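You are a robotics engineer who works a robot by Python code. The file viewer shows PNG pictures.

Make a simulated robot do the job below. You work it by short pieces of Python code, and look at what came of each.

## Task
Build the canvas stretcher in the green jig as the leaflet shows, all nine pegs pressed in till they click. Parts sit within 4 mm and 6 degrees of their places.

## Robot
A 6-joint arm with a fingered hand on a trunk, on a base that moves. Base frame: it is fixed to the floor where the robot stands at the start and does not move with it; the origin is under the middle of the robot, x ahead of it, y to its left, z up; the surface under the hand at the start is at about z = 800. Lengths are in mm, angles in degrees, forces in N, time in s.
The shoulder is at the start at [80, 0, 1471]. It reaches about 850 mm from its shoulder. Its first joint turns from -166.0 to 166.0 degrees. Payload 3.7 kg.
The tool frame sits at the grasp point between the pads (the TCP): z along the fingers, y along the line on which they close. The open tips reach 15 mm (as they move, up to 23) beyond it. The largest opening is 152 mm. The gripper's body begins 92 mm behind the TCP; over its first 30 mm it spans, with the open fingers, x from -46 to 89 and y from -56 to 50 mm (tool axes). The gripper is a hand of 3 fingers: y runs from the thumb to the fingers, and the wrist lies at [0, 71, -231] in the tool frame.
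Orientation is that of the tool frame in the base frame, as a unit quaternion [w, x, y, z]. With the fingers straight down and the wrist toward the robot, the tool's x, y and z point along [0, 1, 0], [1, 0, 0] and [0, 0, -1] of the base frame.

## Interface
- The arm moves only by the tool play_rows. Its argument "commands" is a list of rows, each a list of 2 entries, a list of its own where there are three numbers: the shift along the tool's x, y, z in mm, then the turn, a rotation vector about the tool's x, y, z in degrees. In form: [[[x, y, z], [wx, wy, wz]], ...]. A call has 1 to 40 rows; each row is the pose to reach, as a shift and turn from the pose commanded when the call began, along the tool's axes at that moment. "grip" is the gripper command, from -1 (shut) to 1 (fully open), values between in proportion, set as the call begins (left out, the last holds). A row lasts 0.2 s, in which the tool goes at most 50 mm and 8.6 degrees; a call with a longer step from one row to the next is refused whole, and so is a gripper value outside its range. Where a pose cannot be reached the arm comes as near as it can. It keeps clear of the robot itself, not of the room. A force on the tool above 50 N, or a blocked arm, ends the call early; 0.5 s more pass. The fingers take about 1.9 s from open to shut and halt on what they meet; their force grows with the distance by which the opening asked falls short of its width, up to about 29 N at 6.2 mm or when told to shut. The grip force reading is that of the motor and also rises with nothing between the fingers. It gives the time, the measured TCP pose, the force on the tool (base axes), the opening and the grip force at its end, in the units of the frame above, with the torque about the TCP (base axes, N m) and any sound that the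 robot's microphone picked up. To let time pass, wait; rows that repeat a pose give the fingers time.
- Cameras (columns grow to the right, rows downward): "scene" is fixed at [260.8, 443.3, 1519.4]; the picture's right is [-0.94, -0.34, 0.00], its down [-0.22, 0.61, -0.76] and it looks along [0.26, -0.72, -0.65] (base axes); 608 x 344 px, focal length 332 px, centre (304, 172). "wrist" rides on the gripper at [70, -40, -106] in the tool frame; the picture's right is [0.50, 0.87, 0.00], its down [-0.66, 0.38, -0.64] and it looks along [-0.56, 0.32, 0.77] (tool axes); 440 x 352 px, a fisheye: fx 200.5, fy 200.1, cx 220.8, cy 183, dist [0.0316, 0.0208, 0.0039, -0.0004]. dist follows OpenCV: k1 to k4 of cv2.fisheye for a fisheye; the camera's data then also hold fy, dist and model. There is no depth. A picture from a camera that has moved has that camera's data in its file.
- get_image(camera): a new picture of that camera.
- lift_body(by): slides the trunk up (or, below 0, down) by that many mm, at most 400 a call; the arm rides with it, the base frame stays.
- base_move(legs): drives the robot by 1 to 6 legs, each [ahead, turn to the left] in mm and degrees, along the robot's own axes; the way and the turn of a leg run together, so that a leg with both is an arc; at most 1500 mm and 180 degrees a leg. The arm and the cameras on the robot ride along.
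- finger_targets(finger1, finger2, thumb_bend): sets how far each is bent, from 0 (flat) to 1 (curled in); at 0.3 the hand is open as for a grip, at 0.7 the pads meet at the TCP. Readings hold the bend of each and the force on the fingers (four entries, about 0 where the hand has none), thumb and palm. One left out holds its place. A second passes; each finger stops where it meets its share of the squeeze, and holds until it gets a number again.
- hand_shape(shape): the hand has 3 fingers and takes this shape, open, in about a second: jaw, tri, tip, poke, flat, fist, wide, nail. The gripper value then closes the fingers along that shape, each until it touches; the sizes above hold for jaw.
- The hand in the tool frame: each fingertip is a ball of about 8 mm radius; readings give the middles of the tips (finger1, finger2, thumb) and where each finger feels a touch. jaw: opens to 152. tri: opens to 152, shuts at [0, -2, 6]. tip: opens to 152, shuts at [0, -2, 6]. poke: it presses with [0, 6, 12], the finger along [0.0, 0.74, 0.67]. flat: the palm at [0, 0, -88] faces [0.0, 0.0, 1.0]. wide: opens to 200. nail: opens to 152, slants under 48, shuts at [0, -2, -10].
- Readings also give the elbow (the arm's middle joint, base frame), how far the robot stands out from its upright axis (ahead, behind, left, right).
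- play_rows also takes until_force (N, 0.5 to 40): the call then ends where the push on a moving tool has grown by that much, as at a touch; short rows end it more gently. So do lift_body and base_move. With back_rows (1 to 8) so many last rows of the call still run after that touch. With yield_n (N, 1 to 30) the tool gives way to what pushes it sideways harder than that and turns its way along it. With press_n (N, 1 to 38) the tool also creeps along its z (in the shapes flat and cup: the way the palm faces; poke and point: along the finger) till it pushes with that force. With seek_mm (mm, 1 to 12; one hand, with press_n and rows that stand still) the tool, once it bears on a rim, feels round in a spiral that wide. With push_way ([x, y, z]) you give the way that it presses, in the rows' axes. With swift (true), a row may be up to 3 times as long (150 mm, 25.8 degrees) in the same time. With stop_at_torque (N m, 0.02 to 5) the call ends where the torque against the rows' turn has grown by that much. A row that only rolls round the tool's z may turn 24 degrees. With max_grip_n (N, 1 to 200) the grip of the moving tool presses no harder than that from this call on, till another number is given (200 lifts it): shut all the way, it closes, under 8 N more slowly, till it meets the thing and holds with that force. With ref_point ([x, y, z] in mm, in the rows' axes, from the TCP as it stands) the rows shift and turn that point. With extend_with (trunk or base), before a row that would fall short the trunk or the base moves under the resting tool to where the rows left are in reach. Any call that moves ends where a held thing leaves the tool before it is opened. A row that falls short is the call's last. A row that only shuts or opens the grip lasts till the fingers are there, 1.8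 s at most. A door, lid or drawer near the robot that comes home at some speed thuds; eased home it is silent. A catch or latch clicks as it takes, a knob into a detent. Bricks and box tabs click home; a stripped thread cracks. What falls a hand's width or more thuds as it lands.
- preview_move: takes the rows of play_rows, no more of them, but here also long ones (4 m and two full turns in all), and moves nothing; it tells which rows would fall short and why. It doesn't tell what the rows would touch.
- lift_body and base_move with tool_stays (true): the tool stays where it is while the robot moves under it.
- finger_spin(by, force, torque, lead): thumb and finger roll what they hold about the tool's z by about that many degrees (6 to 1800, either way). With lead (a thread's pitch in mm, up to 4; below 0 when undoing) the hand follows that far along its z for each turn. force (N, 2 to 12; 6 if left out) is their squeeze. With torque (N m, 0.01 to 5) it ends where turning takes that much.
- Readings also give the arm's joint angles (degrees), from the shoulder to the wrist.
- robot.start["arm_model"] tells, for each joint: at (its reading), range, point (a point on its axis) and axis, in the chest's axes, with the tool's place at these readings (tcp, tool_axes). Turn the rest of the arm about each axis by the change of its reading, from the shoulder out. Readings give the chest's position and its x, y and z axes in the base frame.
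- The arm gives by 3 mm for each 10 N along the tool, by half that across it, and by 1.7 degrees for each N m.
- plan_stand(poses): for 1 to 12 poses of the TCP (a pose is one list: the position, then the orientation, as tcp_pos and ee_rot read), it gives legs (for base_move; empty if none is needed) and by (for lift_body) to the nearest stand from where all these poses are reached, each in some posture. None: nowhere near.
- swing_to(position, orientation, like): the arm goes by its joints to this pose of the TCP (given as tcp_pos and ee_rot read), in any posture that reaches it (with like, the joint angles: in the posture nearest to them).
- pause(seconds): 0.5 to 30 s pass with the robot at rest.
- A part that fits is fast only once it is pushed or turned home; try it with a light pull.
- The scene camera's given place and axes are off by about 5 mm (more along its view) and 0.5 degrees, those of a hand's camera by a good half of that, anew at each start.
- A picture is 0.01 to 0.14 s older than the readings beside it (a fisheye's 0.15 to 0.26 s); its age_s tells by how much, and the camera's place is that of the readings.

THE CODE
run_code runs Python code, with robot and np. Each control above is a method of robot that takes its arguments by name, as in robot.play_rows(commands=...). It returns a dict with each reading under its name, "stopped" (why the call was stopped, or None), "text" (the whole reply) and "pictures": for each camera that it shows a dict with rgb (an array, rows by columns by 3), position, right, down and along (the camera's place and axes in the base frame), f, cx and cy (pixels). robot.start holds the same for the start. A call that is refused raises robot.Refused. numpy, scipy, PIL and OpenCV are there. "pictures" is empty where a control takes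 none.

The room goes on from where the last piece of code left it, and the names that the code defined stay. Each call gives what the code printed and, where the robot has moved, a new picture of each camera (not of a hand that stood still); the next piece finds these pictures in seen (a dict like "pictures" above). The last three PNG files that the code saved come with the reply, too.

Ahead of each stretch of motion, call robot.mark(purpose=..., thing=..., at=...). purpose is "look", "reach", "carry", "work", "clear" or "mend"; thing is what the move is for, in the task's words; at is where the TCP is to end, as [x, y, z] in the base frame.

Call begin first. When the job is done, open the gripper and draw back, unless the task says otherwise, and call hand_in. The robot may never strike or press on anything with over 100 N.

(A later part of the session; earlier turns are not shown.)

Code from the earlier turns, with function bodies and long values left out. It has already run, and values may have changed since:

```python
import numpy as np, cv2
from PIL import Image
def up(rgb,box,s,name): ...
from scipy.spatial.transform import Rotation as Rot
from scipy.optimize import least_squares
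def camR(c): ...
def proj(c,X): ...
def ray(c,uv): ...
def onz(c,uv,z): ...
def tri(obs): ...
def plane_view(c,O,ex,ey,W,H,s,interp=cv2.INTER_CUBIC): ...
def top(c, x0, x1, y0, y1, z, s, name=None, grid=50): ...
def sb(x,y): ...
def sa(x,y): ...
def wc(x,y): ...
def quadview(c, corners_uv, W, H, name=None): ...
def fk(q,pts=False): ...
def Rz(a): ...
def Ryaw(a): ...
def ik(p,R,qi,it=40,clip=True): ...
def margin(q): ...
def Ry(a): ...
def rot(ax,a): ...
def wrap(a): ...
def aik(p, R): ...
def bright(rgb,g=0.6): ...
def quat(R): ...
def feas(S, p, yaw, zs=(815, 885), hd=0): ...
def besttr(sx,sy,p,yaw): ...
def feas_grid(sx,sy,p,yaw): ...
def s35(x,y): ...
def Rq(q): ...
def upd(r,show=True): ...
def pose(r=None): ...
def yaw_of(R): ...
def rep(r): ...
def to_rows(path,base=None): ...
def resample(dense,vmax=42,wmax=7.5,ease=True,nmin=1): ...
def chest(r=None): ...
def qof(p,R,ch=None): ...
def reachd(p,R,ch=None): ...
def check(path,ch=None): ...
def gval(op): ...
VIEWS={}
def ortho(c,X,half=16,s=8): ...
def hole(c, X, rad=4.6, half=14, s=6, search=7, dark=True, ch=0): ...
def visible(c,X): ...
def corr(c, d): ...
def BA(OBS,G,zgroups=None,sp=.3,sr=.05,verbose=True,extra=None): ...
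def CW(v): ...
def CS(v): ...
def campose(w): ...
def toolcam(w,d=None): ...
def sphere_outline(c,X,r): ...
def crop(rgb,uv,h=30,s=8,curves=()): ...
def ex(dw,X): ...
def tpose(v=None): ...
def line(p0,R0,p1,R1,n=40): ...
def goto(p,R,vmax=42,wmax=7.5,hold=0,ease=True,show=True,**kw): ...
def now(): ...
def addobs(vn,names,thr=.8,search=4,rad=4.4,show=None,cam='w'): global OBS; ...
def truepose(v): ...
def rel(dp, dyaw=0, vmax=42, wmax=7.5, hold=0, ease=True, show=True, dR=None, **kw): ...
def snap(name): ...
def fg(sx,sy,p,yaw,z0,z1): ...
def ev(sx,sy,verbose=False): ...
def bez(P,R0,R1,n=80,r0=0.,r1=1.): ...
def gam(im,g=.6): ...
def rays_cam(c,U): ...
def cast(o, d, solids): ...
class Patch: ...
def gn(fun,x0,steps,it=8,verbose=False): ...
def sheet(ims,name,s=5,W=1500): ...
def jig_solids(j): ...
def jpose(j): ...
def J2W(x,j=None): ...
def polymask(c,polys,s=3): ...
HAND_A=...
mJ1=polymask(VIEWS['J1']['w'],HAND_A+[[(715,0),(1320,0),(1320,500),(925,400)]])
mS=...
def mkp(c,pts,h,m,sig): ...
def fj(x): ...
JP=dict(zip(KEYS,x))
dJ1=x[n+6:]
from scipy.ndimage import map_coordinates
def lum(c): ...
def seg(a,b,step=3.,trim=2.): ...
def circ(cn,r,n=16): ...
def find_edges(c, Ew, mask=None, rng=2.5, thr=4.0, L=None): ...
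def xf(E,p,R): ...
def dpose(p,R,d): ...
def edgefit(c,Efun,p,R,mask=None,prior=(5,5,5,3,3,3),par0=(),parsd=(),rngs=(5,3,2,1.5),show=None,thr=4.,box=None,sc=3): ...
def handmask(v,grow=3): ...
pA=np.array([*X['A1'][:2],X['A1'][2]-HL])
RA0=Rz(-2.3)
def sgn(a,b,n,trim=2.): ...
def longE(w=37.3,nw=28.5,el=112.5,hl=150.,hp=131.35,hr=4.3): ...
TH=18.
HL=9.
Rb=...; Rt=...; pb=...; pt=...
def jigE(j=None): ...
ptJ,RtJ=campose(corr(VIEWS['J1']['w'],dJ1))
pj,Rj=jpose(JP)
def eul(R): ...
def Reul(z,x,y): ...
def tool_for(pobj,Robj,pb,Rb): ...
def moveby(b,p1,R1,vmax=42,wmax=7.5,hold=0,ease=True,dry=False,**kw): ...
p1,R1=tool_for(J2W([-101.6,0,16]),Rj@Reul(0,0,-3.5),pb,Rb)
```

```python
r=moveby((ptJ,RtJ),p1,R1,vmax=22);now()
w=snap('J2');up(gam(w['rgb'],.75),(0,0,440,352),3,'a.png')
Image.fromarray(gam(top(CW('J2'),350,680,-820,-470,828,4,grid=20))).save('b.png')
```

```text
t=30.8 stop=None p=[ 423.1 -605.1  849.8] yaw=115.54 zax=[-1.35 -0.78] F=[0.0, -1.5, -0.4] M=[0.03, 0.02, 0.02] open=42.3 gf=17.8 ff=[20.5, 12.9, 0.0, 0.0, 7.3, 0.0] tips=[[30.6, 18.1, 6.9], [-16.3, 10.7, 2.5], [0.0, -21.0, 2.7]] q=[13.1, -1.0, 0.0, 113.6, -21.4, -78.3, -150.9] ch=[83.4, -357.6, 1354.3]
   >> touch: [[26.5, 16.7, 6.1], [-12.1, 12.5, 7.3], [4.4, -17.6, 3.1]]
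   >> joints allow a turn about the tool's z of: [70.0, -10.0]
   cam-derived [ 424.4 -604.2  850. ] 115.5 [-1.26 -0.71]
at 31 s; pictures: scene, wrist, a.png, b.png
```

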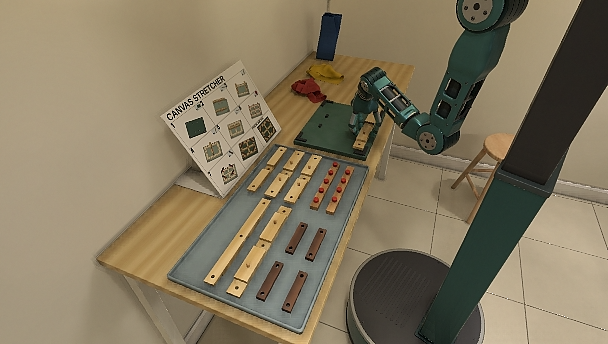

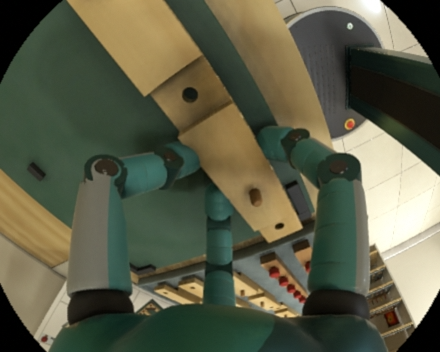

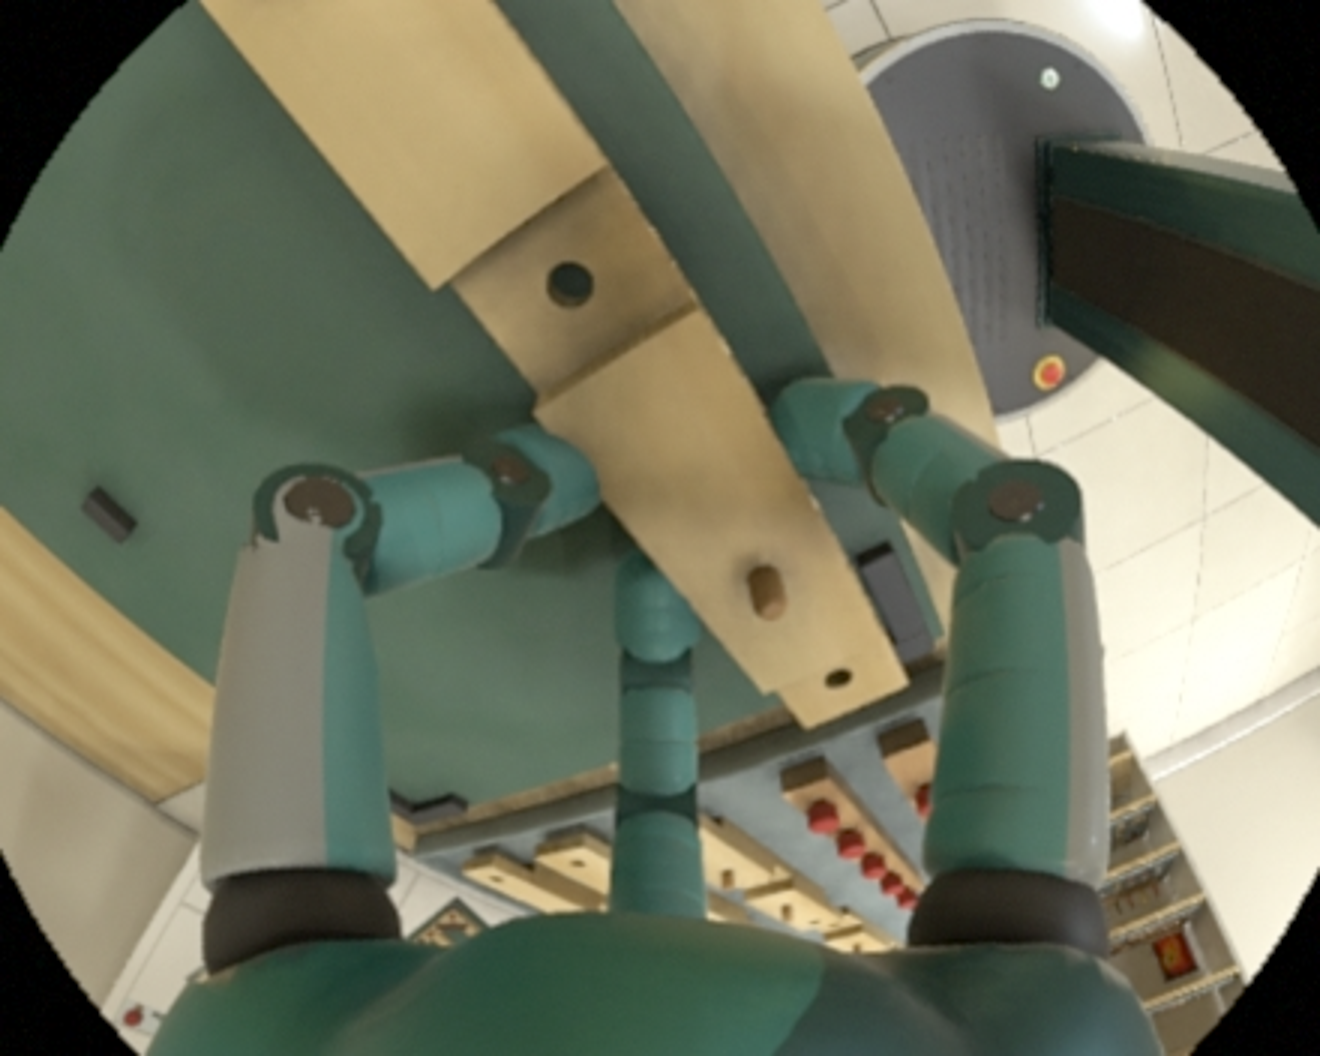

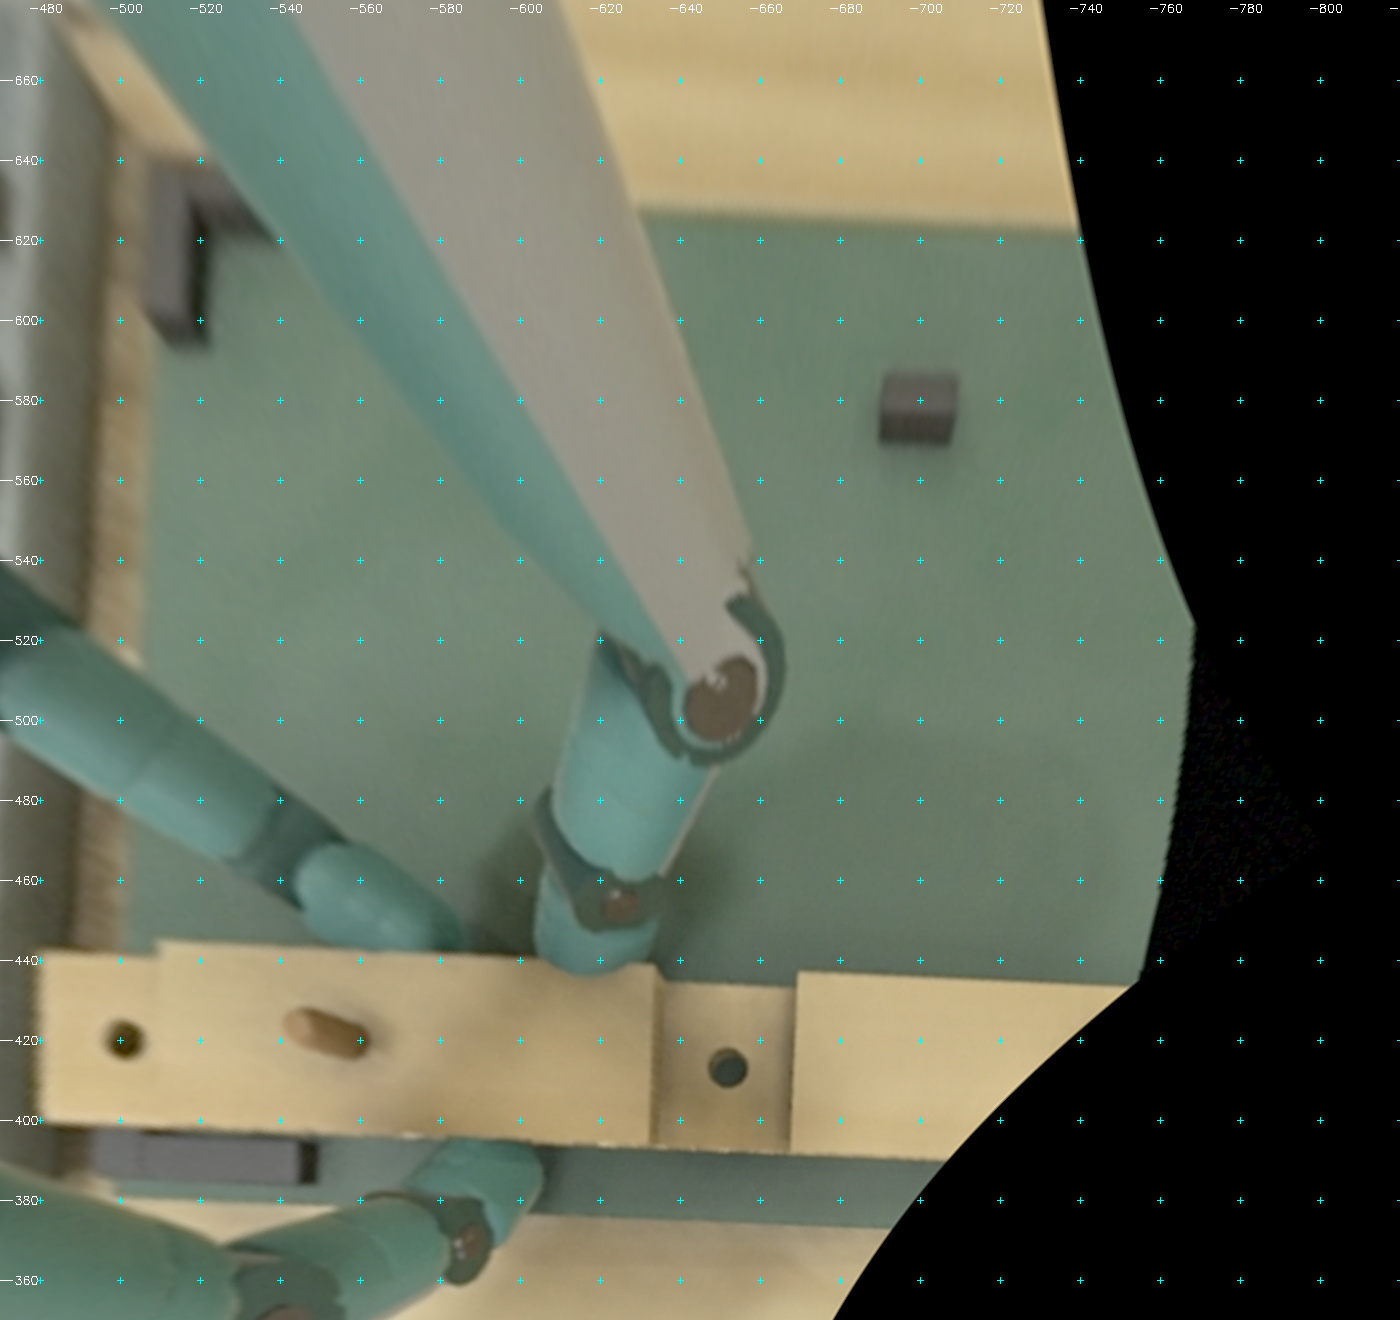

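```python
from scipy.ndimage import spline_filter
_SP={}
def ycc(c):
    k=id(c['rgb'])
    if k not in _SP:
        y=cv2.cvtColor(c['rgb'].astype(np.float32),cv2.COLOR_RGB2YCrCb);_SP[k]=(c['rgb'],[spline_filter(y[...,i].astype(float),3,mode='nearest') for i in range(3)])
    return _SP[k][1]
def find_edges(c,Ew,mask=None,rng=2.5,thr=4.,L=None):
    Ls=ycc(c);H,W=Ls[0].shape
    u=proj(c,Ew[:,:3]);t=proj(c,Ew[:,:3]+.2*Ew[:,3:])-u;t/=np.linalg.norm(t,axis=1,keepdims=True)+1e-12;n=np.c_[-t[:,1],t[:,0]]
    s=np.arange(-rng-1.5,rng+1.51,.125);g=0
    for L_ in Ls:
        pr=0
        for o in(-.8,0,.8):
            Q=u[:,None]+n[:,None]*s[None,:,None]+o*t[:,None];pr=pr+map_coordinates(L_,[Q[...,1],Q[...,0]],order=3,mode='nearest',prefilter=False)/3
        g=g+(pr[:,8:]-pr[:,:-8])**2
    g=np.sqrt(g);sg=s[4:-4];wgt=np.exp(-.5*(sg/(rng*1.0))**2)*(np.abs(sg)<=rng)
    pk=np.zeros_like(g,bool);pk[:,1:-1]=(g[:,1:-1]>=g[:,:-2])&(g[:,1:-1]>=g[:,2:])
    sc=g*wgt*pk;i=sc.argmax(1);ar=np.arange(len(g));st=g[ar,i];ok=(st>thr)&(sc[ar,i]>0)
    w=np.maximum(g-.65*st[:,None],0)*(np.abs(np.arange(g.shape[1])[None]-i[:,None])<=8);off=(w*sg).sum(1)/np.maximum(w.sum(1),1e-9)
    ok&=(u[:,0]>3)&(u[:,0]<W-4)&(u[:,1]>3)&(u[:,1]<H-4)&(((Ew[:,:3]-c['position'])@c['along'])>0)
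    if c.get('model')=='fisheye': ok&=np.hypot(u[:,0]-c['cx'],u[:,1]-c['cy'])<231
    if mask is not None:
        ui=np.clip(np.round(u).astype(int),0,[W-1,H-1]);ok&=mask[ui[:,1],ui[:,0]]
    return u+n*off[:,None],n,ok,st
def hidden(cpos,Pw,occ,eps=.4):
    # occ: list of (p,R,[(lo,hi)...]); True where the sight line passes through a box
    h=np.zeros(len(Pw),bool)
    for p,R,bx in occ:
        o=R.T@(cpos-p);d=(Pw-cpos)@R;L=np.linalg.norm(d,axis=1);inv=1/np.where(np.abs(d)<1e-9,1e-9,d)
        for lo,hi in bx:
            t0=(np.array(lo)-o)*inv;t1=(np.array(hi)-o)*inv;ta=np.minimum(t0,t1).max(1);tb=np.maximum(t0,t1).min(1)
            h|=(ta<tb-1e-6)&(ta>0)&(ta<1-eps/L)
    return h
def grow(bx,g): return [(np.array(lo)-g,np.array(hi)+g) for lo,hi in bx]
def jig_boxes(j): return [(s[1],s[2]) for s in jig_solids(j)[1:]]
def jigE(j,bottom=True):
    Ix,Iy,ws,hs,ex_,ey,Kx,wk,Ky,lk,Px,Py=[j[k] for k in 'Ix Iy ws hs ex ey Kx wk Ky lk Px Py'.split()];E=[]
    for a in(1,-1):
        E+=[sgn([a*Px,-Py,0],[a*Px,Py,0],60),sgn([-Px,a*Py,0],[Px,a*Py,0],50)]
        for b in(1,-1):
            Lp=[(Ix,ey),(Ix+ws,ey),(Ix+ws,Iy+ws),(ex_,Iy+ws),(ex_,Iy),(Ix,Iy)];Kp=[(Kx,Ky-lk),(Kx,Ky+lk),(Kx-wk,Ky+lk),(Kx-wk,Ky-lk)]
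            for poly,ns in((Lp,(3,12,10,3,7,10)),(Kp,(6,3,6,3))):
                for i in range(len(poly)):
                    u_,v_=poly[i],poly[(i+1)%len(poly)]
                    for z in((hs,0) if bottom else (hs,)): E.append(sgn([a*u_[0],b*u_[1],z],[a*v_[0],b*v_[1],z],ns[i],2.5))
    return np.vstack(E)
LONGB=[([-18,-149.5,0],[18,149.5,9]),([-18,14.5,9],[18,113,18]),([-18,-113,9],[18,-14.5,18])]
def draw(c,um,ee,ok,name,sc=3):
    im=np.array(Image.fromarray(gam(c['rgb'])).resize((c['rgb'].shape[1]*sc,c['rgb'].shape[0]*sc),Image.BICUBIC))
    for q,o,r_ in zip(um,ok,ee):
        if o: cv2.circle(im,tuple(np.int32((q+.5)*sc*16-8)),22,(0,255,0) if abs(r_)<.4 else(255,0,0),-1,cv2.LINE_AA,4)
    Image.fromarray(im).save(name)
pb,Rb,par,info=edgefit(toolcam(VIEWS['J2']['w']),longE,pb,Rb,handmask('J2'));print(pb,eul(Ryaw(0)@Rb),info)
MK={'start':mS,'J1':mJ1,'J2':polymask(VIEWS['J2']['w'],HAND_A)}
vs=['start','J1','J2'];KEYS2=[k for k in JP if k!='T'];n=len(KEYS2)
x=np.r_[[JP[k] for k in KEYS2],np.zeros(6),dJ1,dJ1];x0=np.r_[x[:n],np.zeros(18)]
cams={v:CW(v) for v in vs}
def state(x):
    j=dict(JP);j.update(zip(KEYS2,x));return j,xf(jigE(j),*jpose(j)),{v:corr(cams[v],x[n+6*i:n+6*i+6]) for i,v in enumerate(vs)}
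for rng in(2.5,2,1.5,1.2,1.2):
    j,E,cs=state(x);F={}
    for v in vs:
        u,nn,ok,st=find_edges(cs[v],E,MK[v],rng,3)
        ok&=~hidden(cs[v]['position'],E[:,:3],[(*jpose(j),grow(jig_boxes(j),-.1))])
        if v=='start': ok&=(np.abs(E[:,2]-j['zt'])<.1)&(np.abs(np.abs((E[:,:3]-jpose(j)[0])@jpose(j)[1])[:,:2]-[j['Px'],j['Py']]).min(1)<.1)&(E[:,1]<-510)|((E[:,2]>j['zt']+1)&(E[:,1]>-580))
        F[v]=(u,nn,ok)
    def f(x):
        j,E,cs=state(x);r=[((proj(cs[v],E[F[v][2],:3])-F[v][0][F[v][2]])*F[v][1][F[v][2]]).sum(1)/.3 for v in vs]
        return np.concatenate(r+[(x[:n]-x0[:n])/2,x[n:n+3]/.1,x[n+3:n+6]/.01,x[n+6:n+9]/2,x[n+9:n+12]/.2,x[n+12:n+15]/2,x[n+15:]/.2])
    x=least_squares(f,x,loss='cauchy',f_scale=1.5).x
j,E,cs=state(x);print({k:round(float(v),2) for k,v in j.items()});print(np.round(x[n:].reshape(3,6),2))
for v,nm in zip(vs,'abc'):
    um=proj(cs[v],E[:,:3]);draw(cs[v],um,((um-F[v][0])*F[v][1]).sum(1),F[v][2],nm+'.png')
pt,Rt=campose(corr(VIEWS['J2']['w'],x[n+12:]));pj,Rj=jpose(j)
print(pt,yaw_of(Rt),'bar in jig',Rj.T@(pt+Rt@pb-pj),eul(Rj.T@Rt@Rb))
```

```text
[ 34.31151774 -38.37953344  16.33867355] [-117.98    1.04   -5.12] {'n': 139, 'med': 0.2, 'inl': 0.95, 'd': array([ 0.16,  0.07, -0.3 ,  0.27, -0.25,  0.14])}
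{'cx': 511.0, 'cy': -657.41, 'a': -2.44, 'zt': 822.22, 'Px': 136.81, 'Py': 165.6, 'T': 17.32, 'Ix': 121.06, 'Iy': 150.45, 'ws': 11.18, 'hs': 5.92, 'ex': 90.63, 'ey': 109.97, 'Kx': 83.83, 'wk': 9.76, 'Ky': 39.29, 'lk': 9.98}
[[-0.    0.   -0.   -0.   -0.   -0.  ]
 [ 0.82  1.48  1.86  0.13 -0.09 -0.04]
 [-0.53 -3.25  0.72 -1.51  0.31  0.39]]
[ 424.66094803 -603.49637769  849.50727947] 115.38218057696999 bar in jig [-101.23511118    0.46492106   10.45606125] [-0.18  1.82 -4.27]
at 31 s; pictures: a.png, b.png, c.png
```

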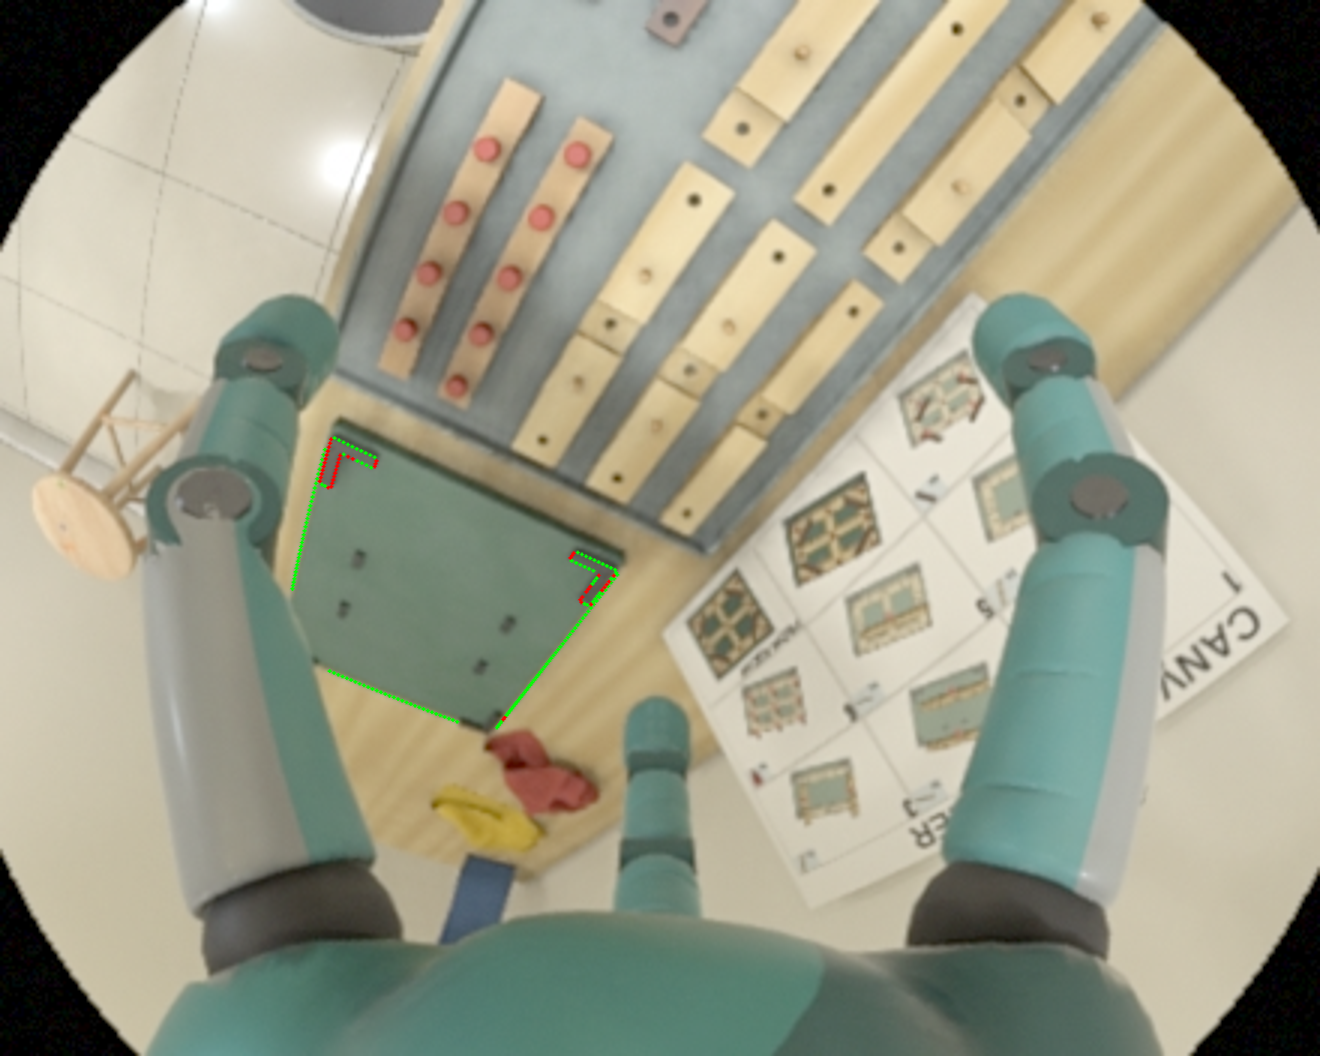

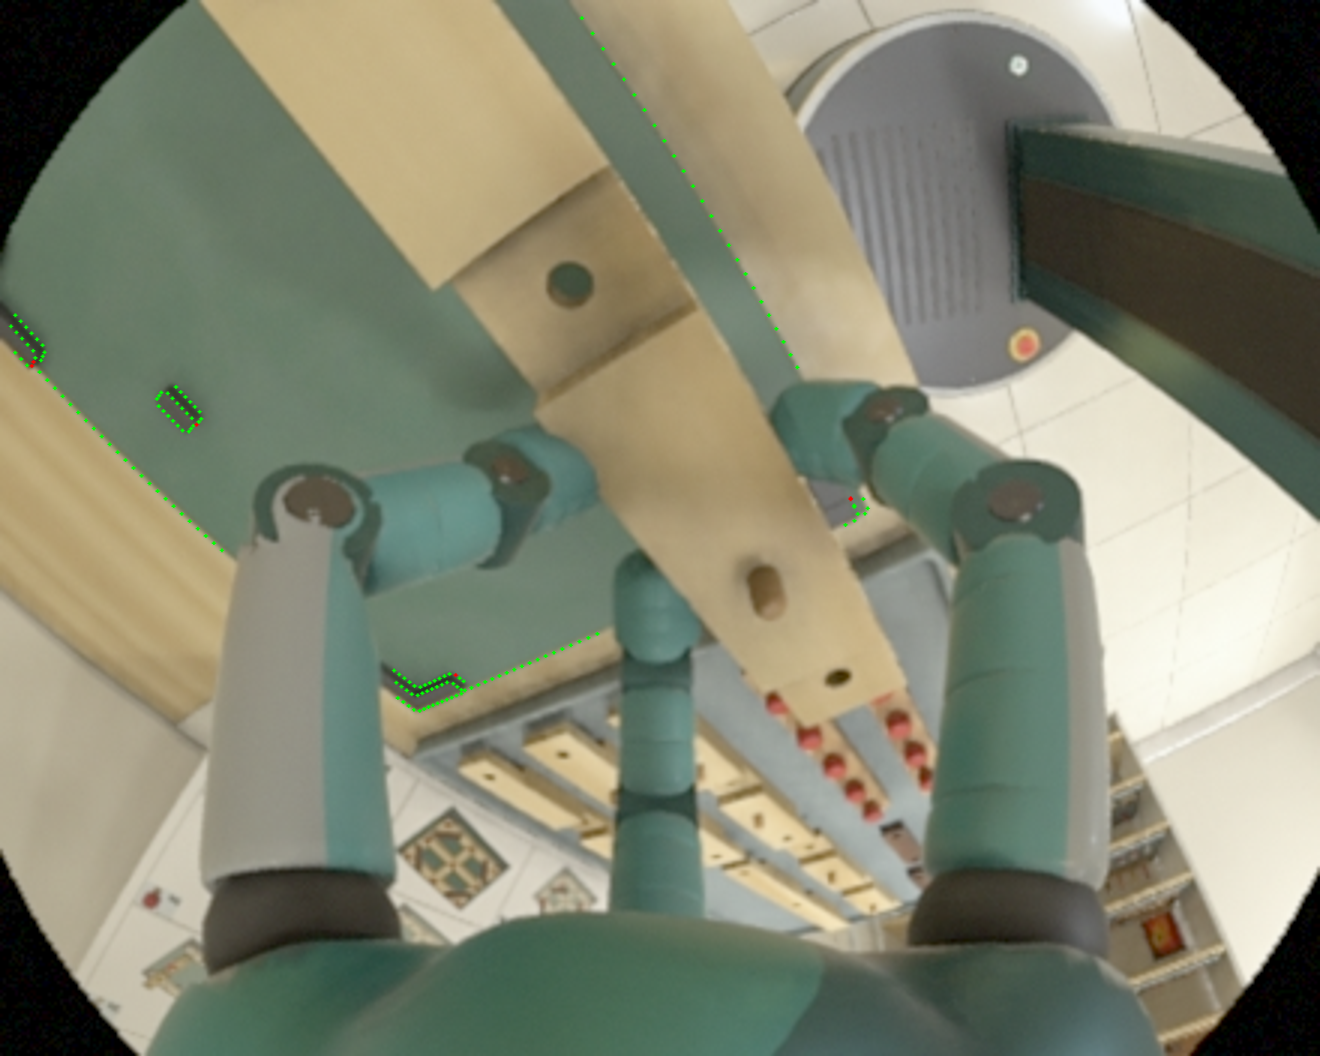

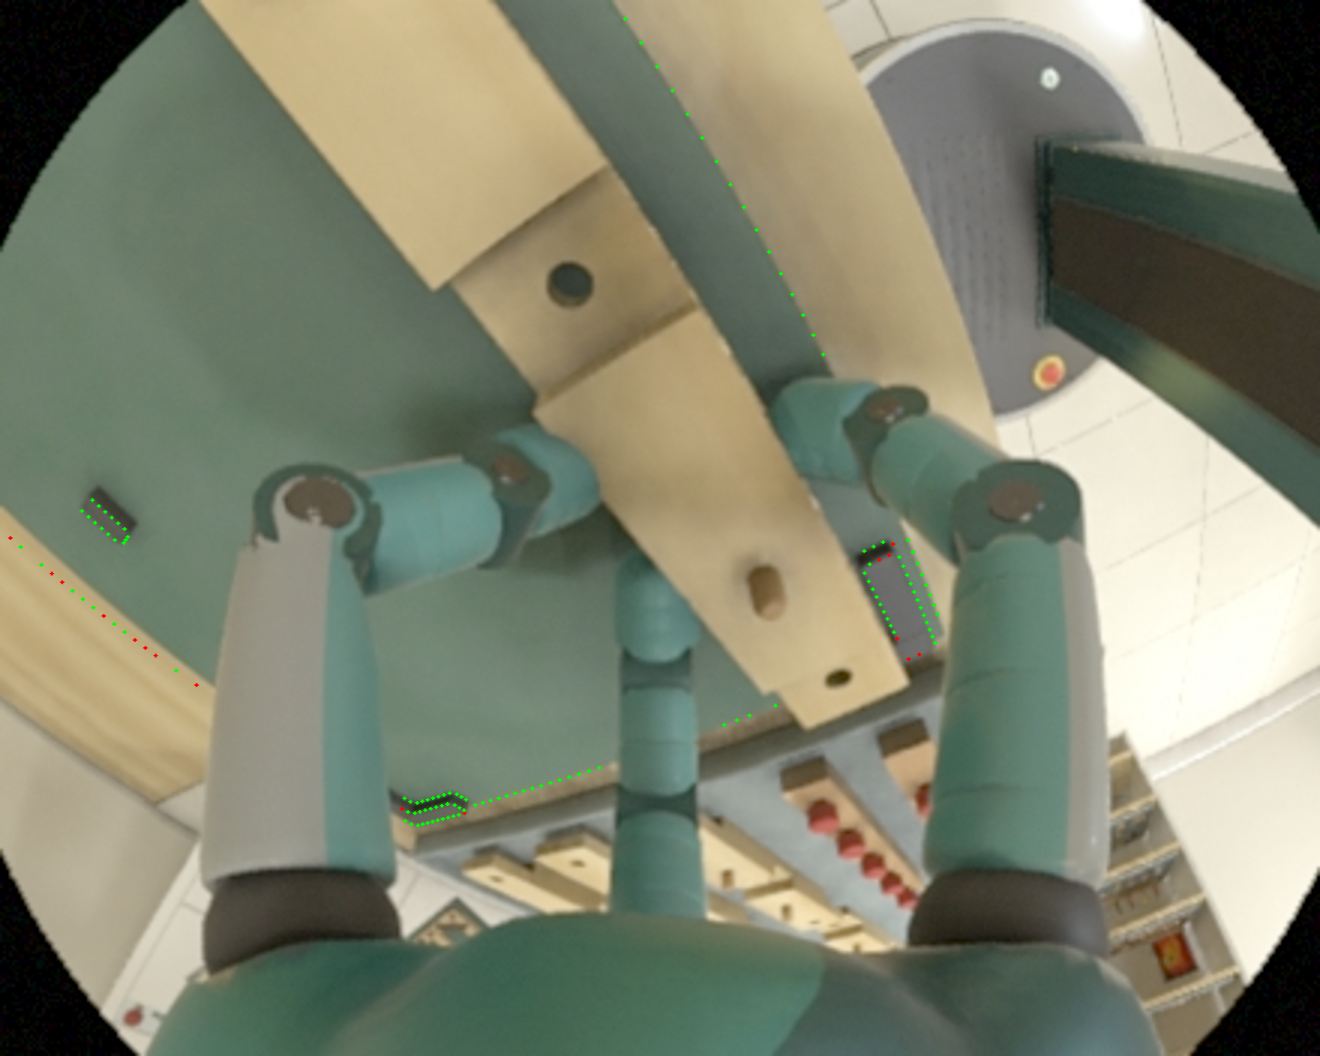

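```python
xprev=x.copy()
x=np.r_[xprev[:n+12],np.zeros(6)]
E0=jigE(JP);plate=(np.abs(E0[:,2])<.01)&((np.abs(np.abs(E0[:,0])-JP['Px'])<.01)|(np.abs(np.abs(E0[:,1])-JP['Py'])<.01))
for it,rng in enumerate((8,5,3,2,1.5,1.2,1.2)):
    j,E,cs=state(x);F={}
    for v in vs:
        u,nn,ok,st=find_edges(cs[v],E,MK[v],rng if v=='J2' else 1.2,(20 if it<2 and v=='J2' else 3))
        ok&=~hidden(cs[v]['position'],E[:,:3],[(*jpose(j),grow(jig_boxes(j),-.1))])
        if v=='J2' and it<2: ok&=plate
        if v=='start': ok&=plate&(E[:,1]<-560)
        F[v]=(u,nn,ok)
    def f(x):
        j,E,cs=state(x);r=[((proj(cs[v],E[F[v][2],:3])-F[v][0][F[v][2]])*F[v][1][F[v][2]]).sum(1)/.3 for v in vs]
        return np.concatenate(r+[(x[:n]-x0[:n])/(.1 if it<2 else 2),x[n:n+3]/.1,x[n+3:n+6]/.01,x[n+6:n+9]/2,x[n+9:n+12]/.1,x[n+12:n+15]/2,x[n+15:]/.1])
    x=least_squares(f,x,loss='soft_l1',f_scale=1.5).x
j,E,cs=state(x);print({k:round(float(v),2) for k,v in j.items()});print(np.round(x[n:].reshape(3,6),2))
for v,nm in zip(vs[1:],'bc'):
    um=proj(cs[v],E[:,:3]);draw(cs[v],um,((um-F[v][0])*F[v][1]).sum(1),F[v][2],nm+'.png')
pj,Rj=jpose(j)
for v,d in(('J1',x[n+6:n+12]),('J2',x[n+12:])):
    pt,Rt=campose(corr(VIEWS[v]['w'],d));print(pt,yaw_of(Rt),np.degrees(Rt[:2,2]),'bar in jig',Rj.T@(pt+Rt@pb-pj),eul(Rj.T@Rt@Rb))
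```

```text
{'cx': 511.18, 'cy': -655.43, 'a': -2.53, 'zt': 821.04, 'Px': 137.21, 'Py': 169.44, 'T': 17.32, 'Ix': 121.53, 'Iy': 153.38, 'ws': 10.99, 'hs': 5.93, 'ex': 91.47, 'ey': 107.96, 'Kx': 84.43, 'wk': 9.8, 'Ky': 37.25, 'lk': 9.94}
[[-0.    0.01  0.   -0.    0.   -0.  ]
 [ 2.8   4.21  3.98  0.13  0.01  0.09]
 [-0.69 -2.53 -3.08 -0.1  -0.67 -0.36]]
[ 417.47939324 -585.46301826  916.94862814] 115.51523989288576 [-0.08823155 -0.27972989] bar in jig [-108.95906437   15.66683141   79.83274292] [ 0.07  0.76 -5.04]
[ 424.22401931 -608.59593018  850.95595027] 115.36135248967088 [-0.59256271 -1.04677047] bar in jig [-101.46697805   -7.32683707   14.63273427] [-0.09 -0.03 -4.57]
at 31 s; pictures: b.png, c.png
```

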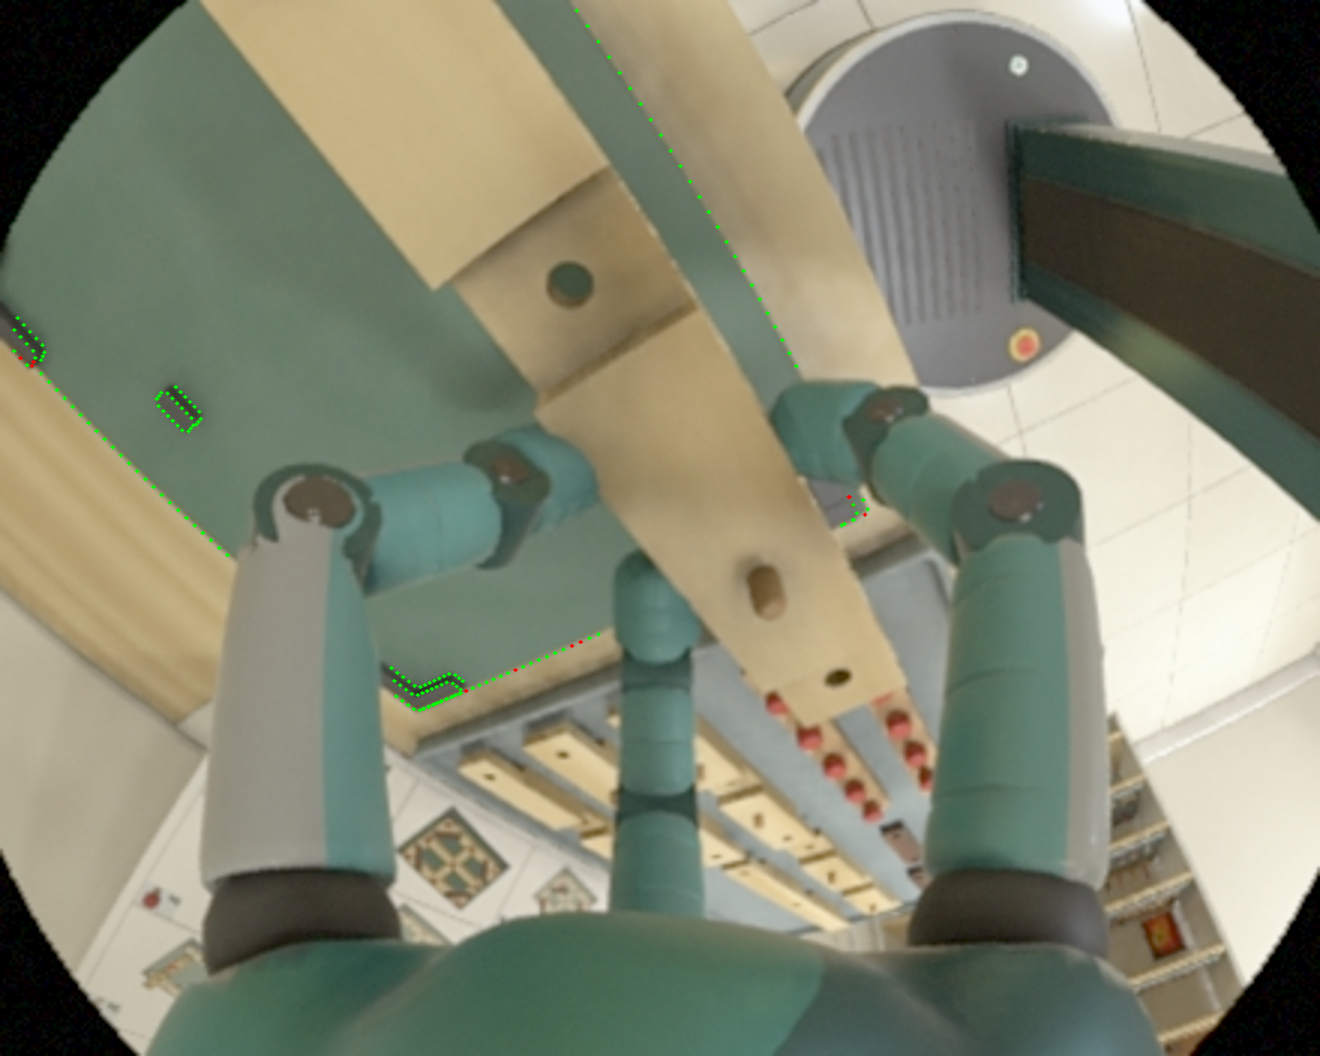

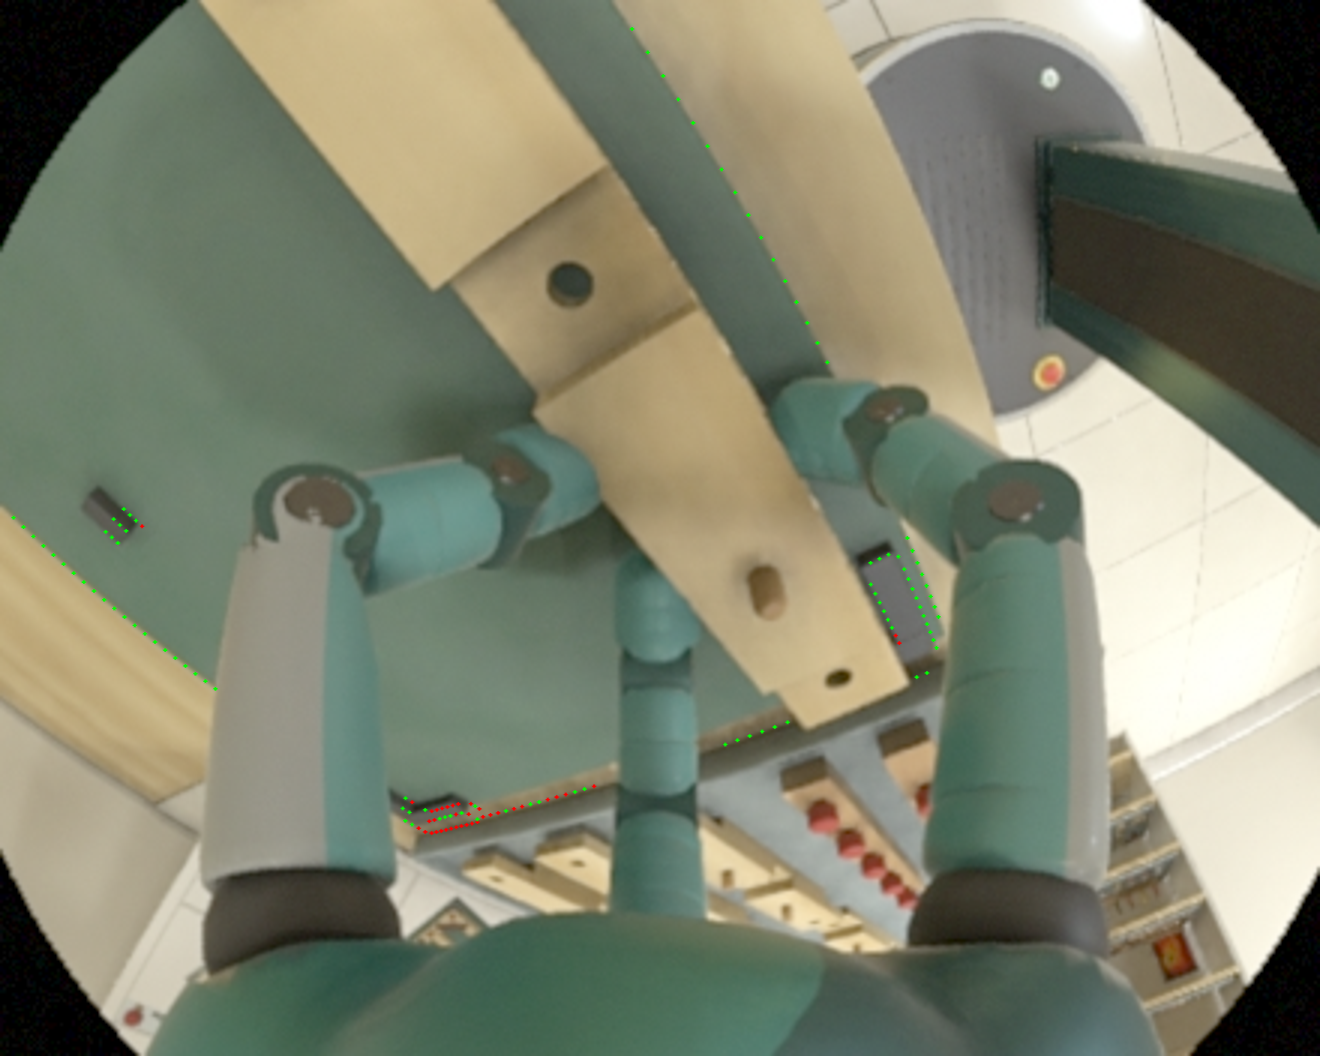

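```python
def gradmaps(c,s=1.0):
    y=cv2.cvtColor(c['rgb'].astype(np.float32),cv2.COLOR_RGB2YCrCb);y=cv2.GaussianBlur(y,(0,0),s*.6)
    return cv2.Sobel(y,cv2.CV_32F,1,0)/8,cv2.Sobel(y,cv2.CV_32F,0,1)/8
def inview(c,Ew,mask=None):
    u=proj(c,Ew[:,:3]);H,W=c['rgb'].shape[:2]
    ok=(u[:,0]>3)&(u[:,0]<W-4)&(u[:,1]>3)&(u[:,1]<H-4)&(((Ew[:,:3]-c['position'])@c['along'])>0)
    if c.get('model')=='fisheye': ok&=np.hypot(u[:,0]-c['cx'],u[:,1]-c['cy'])<231
    if mask is not None:
        ui=np.clip(np.round(u).astype(int),0,[W-1,H-1]);ok&=mask[ui[:,1],ui[:,0]]
    return ok
def coarse(c,Ew,R=(5,5,5),st=.8):
    # shift of the edges (world axes) that best meets the picture's edges
    gx,gy=gradmaps(c);u=proj(c,Ew[:,:3]);t=proj(c,Ew[:,:3]+.2*Ew[:,3:])-u;t/=np.linalg.norm(t,axis=1,keepdims=True)+1e-12;nn=np.c_[-t[:,1],t[:,0]]
    D=np.stack(np.meshgrid(*[np.arange(-r_,r_+.01,st) if r_>0 else [0.] for r_ in R],indexing='ij'),-1).reshape(-1,3)
    U=proj(c,Ew[None,:,:3]+D[:,None]).astype(np.float32)
    g=np.linalg.norm(cv2.remap(gx,U[...,0],U[...,1],1)*nn[None,:,0,None]+cv2.remap(gy,U[...,0],U[...,1],1)*nn[None,:,1,None],axis=-1)
    sc=(g/(g+8)).mean(1);i=sc.argmax();return D[i],sc[i]
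x=np.r_[xprev[:n],np.zeros(18)];x[KEYS2.index('cy')]=-656.5;x[KEYS2.index('Py')]=167
j,E,cs=state(x)
for i,v in enumerate(vs):
    if v=='start':continue
    ok=inview(cs[v],E,MK[v])&~hidden(cs[v]['position'],E[:,:3],[(*jpose(j),grow(jig_boxes(j),-.1))])
    d,sc=coarse(cs[v],E[ok]);print(v,d,sc);x[n+6*i:n+6*i+3]=camR(cs[v])@(-d)
for it,rng in enumerate((2,1.5,1.2,1.2)):
    j,E,cs=state(x);F={}
    for v in vs:
        u,nn,ok,st=find_edges(cs[v],E,MK[v],rng,3)
        ok&=~hidden(cs[v]['position'],E[:,:3],[(*jpose(j),grow(jig_boxes(j),-.1))])
        if v=='start': ok&=plate&(E[:,1]<-560)
        F[v]=(u,nn,ok)
    def f(x):
        j,E,cs=state(x);r=[((proj(cs[v],E[F[v][2],:3])-F[v][0][F[v][2]])*F[v][1][F[v][2]]).sum(1)/.3 for v in vs]
        return np.concatenate(r+[(x[:n]-x0[:n])/2,x[n:n+3]/.1,x[n+3:n+6]/.01,x[n+6:n+9]/2,x[n+9:n+12]/.1,x[n+12:n+15]/2,x[n+15:]/.1])
    x=least_squares(f,x,loss='soft_l1',f_scale=1.5).x
j,E,cs=state(x);print({k:round(float(v),2) for k,v in j.items()});print(np.round(x[n:].reshape(3,6),2))
for v,nm in zip(vs[2:],'c'):
    um=proj(cs[v],E[:,:3]);draw(cs[v],um,((um-F[v][0])*F[v][1]).sum(1),F[v][2],nm+'.png')
pj,Rj=jpose(j)
for v,d in(('J1',x[n+6:n+12]),('J2',x[n+12:])):
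    pt,Rt=campose(corr(VIEWS[v]['w'],d));print(pt,yaw_of(Rt),np.degrees(Rt[:2,2]),'bar in jig',Rj.T@(pt+Rt@pb-pj),eul(Rj.T@Rt@Rb))
```

```text
J1 [-1.  -2.6  0.6] 0.6035833474057204
J2 [-1.  -1.8 -3.4] 0.5408708477696018
{'cx': 511.03, 'cy': -658.26, 'a': -2.53, 'zt': 821.38, 'Px': 137.12, 'Py': 165.96, 'T': 17.32, 'Ix': 121.36, 'Iy': 151.16, 'ws': 11.08, 'hs': 5.94, 'ex': 91.59, 'ey': 110.34, 'Kx': 84.44, 'wk': 9.93, 'Ky': 39.6, 'lk': 9.93}
[[ 0.    0.    0.   -0.    0.   -0.  ]
 [ 0.15  0.65  1.15  0.1  -0.04  0.05]
 [ 1.48  0.82 -1.03 -0.17 -0.56 -0.29]]
[ 417.21449489 -590.7230598   916.88445822] 115.51848345950992 [-0.02370555 -0.28688272] bar in jig [-108.94054208   13.23707982   79.42217676] [ 0.07  0.76 -5.11]
[ 424.52799547 -603.91153827  851.56598509] 115.36628551947592 [-0.65737285 -0.91747727] bar in jig [-101.35541513    0.23795572   14.81105826] [-0.09  0.1  -4.5 ]
at 31 s; pictures: c.png
```

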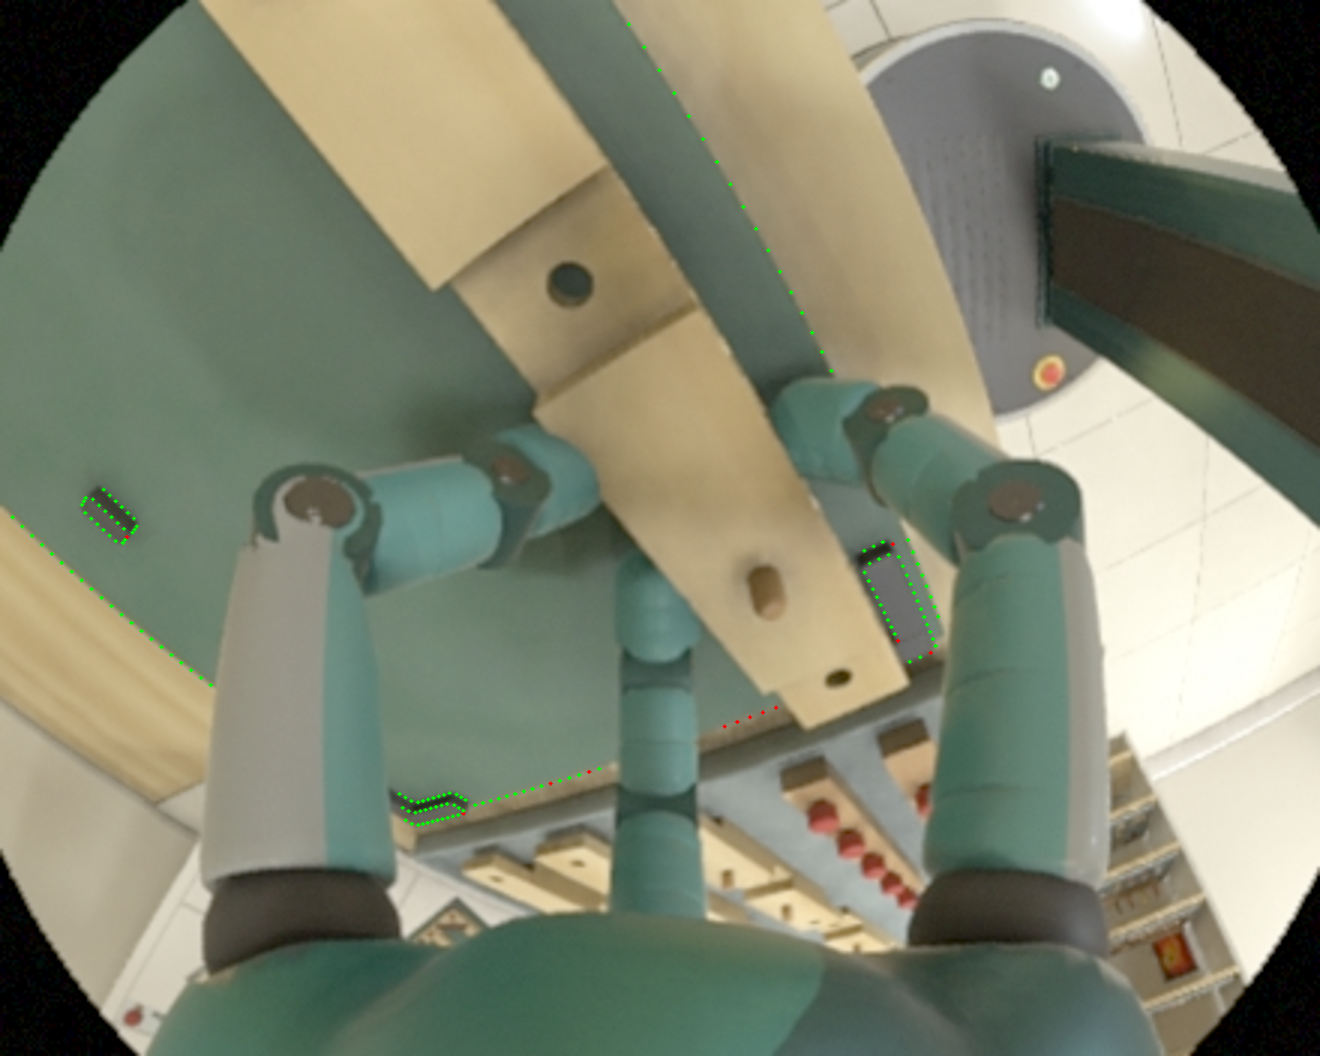

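```python
w2=robot.get_image(camera='wrist')['pictures']['wrist']
print('same time',np.abs(lum(w2)-lum(VIEWS['J2']['w'])).mean(),w2['position'],w2['age_s'])
r=upd(robot.pause(seconds=0.5))
w3=snap('J3');print('after pause',np.abs(lum(w3)-lum(VIEWS['J2']['w'])).mean(),w3['position'])
d=np.hstack([lum(w2)-lum(VIEWS['J2']['w']),lum(w3)-lum(VIEWS['J2']['w'])])
Image.fromarray(np.clip(128+5*d,0,255).astype(np.uint8)).resize((1760,704)).save('a.png')
```

```text
same time 1.2902921 [ 381.2 -669.2  958.1] 0.238
t=31.3 stop=None p=[ 422.8 -605.1  850. ] yaw=115.55 zax=[-1.33 -0.89] F=[1.4, 0.0, -1.5] M=[0.03, -0.01, 0.0] open=42.3 gf=18.1 ff=[20.5, 13.0, 0.1, 0.0, 7.4, 0.0] tips=[[30.6, 18.1, 6.9], [-16.3, 10.7, 2.5], [0.0, -21.0, 2.7]] q=[13.1, -1.1, 0.0, 113.7, -21.4, -78.3, -151.0] ch=[83.4, -357.6, 1354.3]
   >> mean force: [0.36, -0.35, -0.66]
   >> touch: [[26.9, 15.2, 6.4], [-12.2, 11.9, 7.2], [4.3, -18.5, 2.3]]
after pause 7.2769885 [ 380.9 -669.2  958.3]
at 31 s; pictures: scene, wrist, a.png
```

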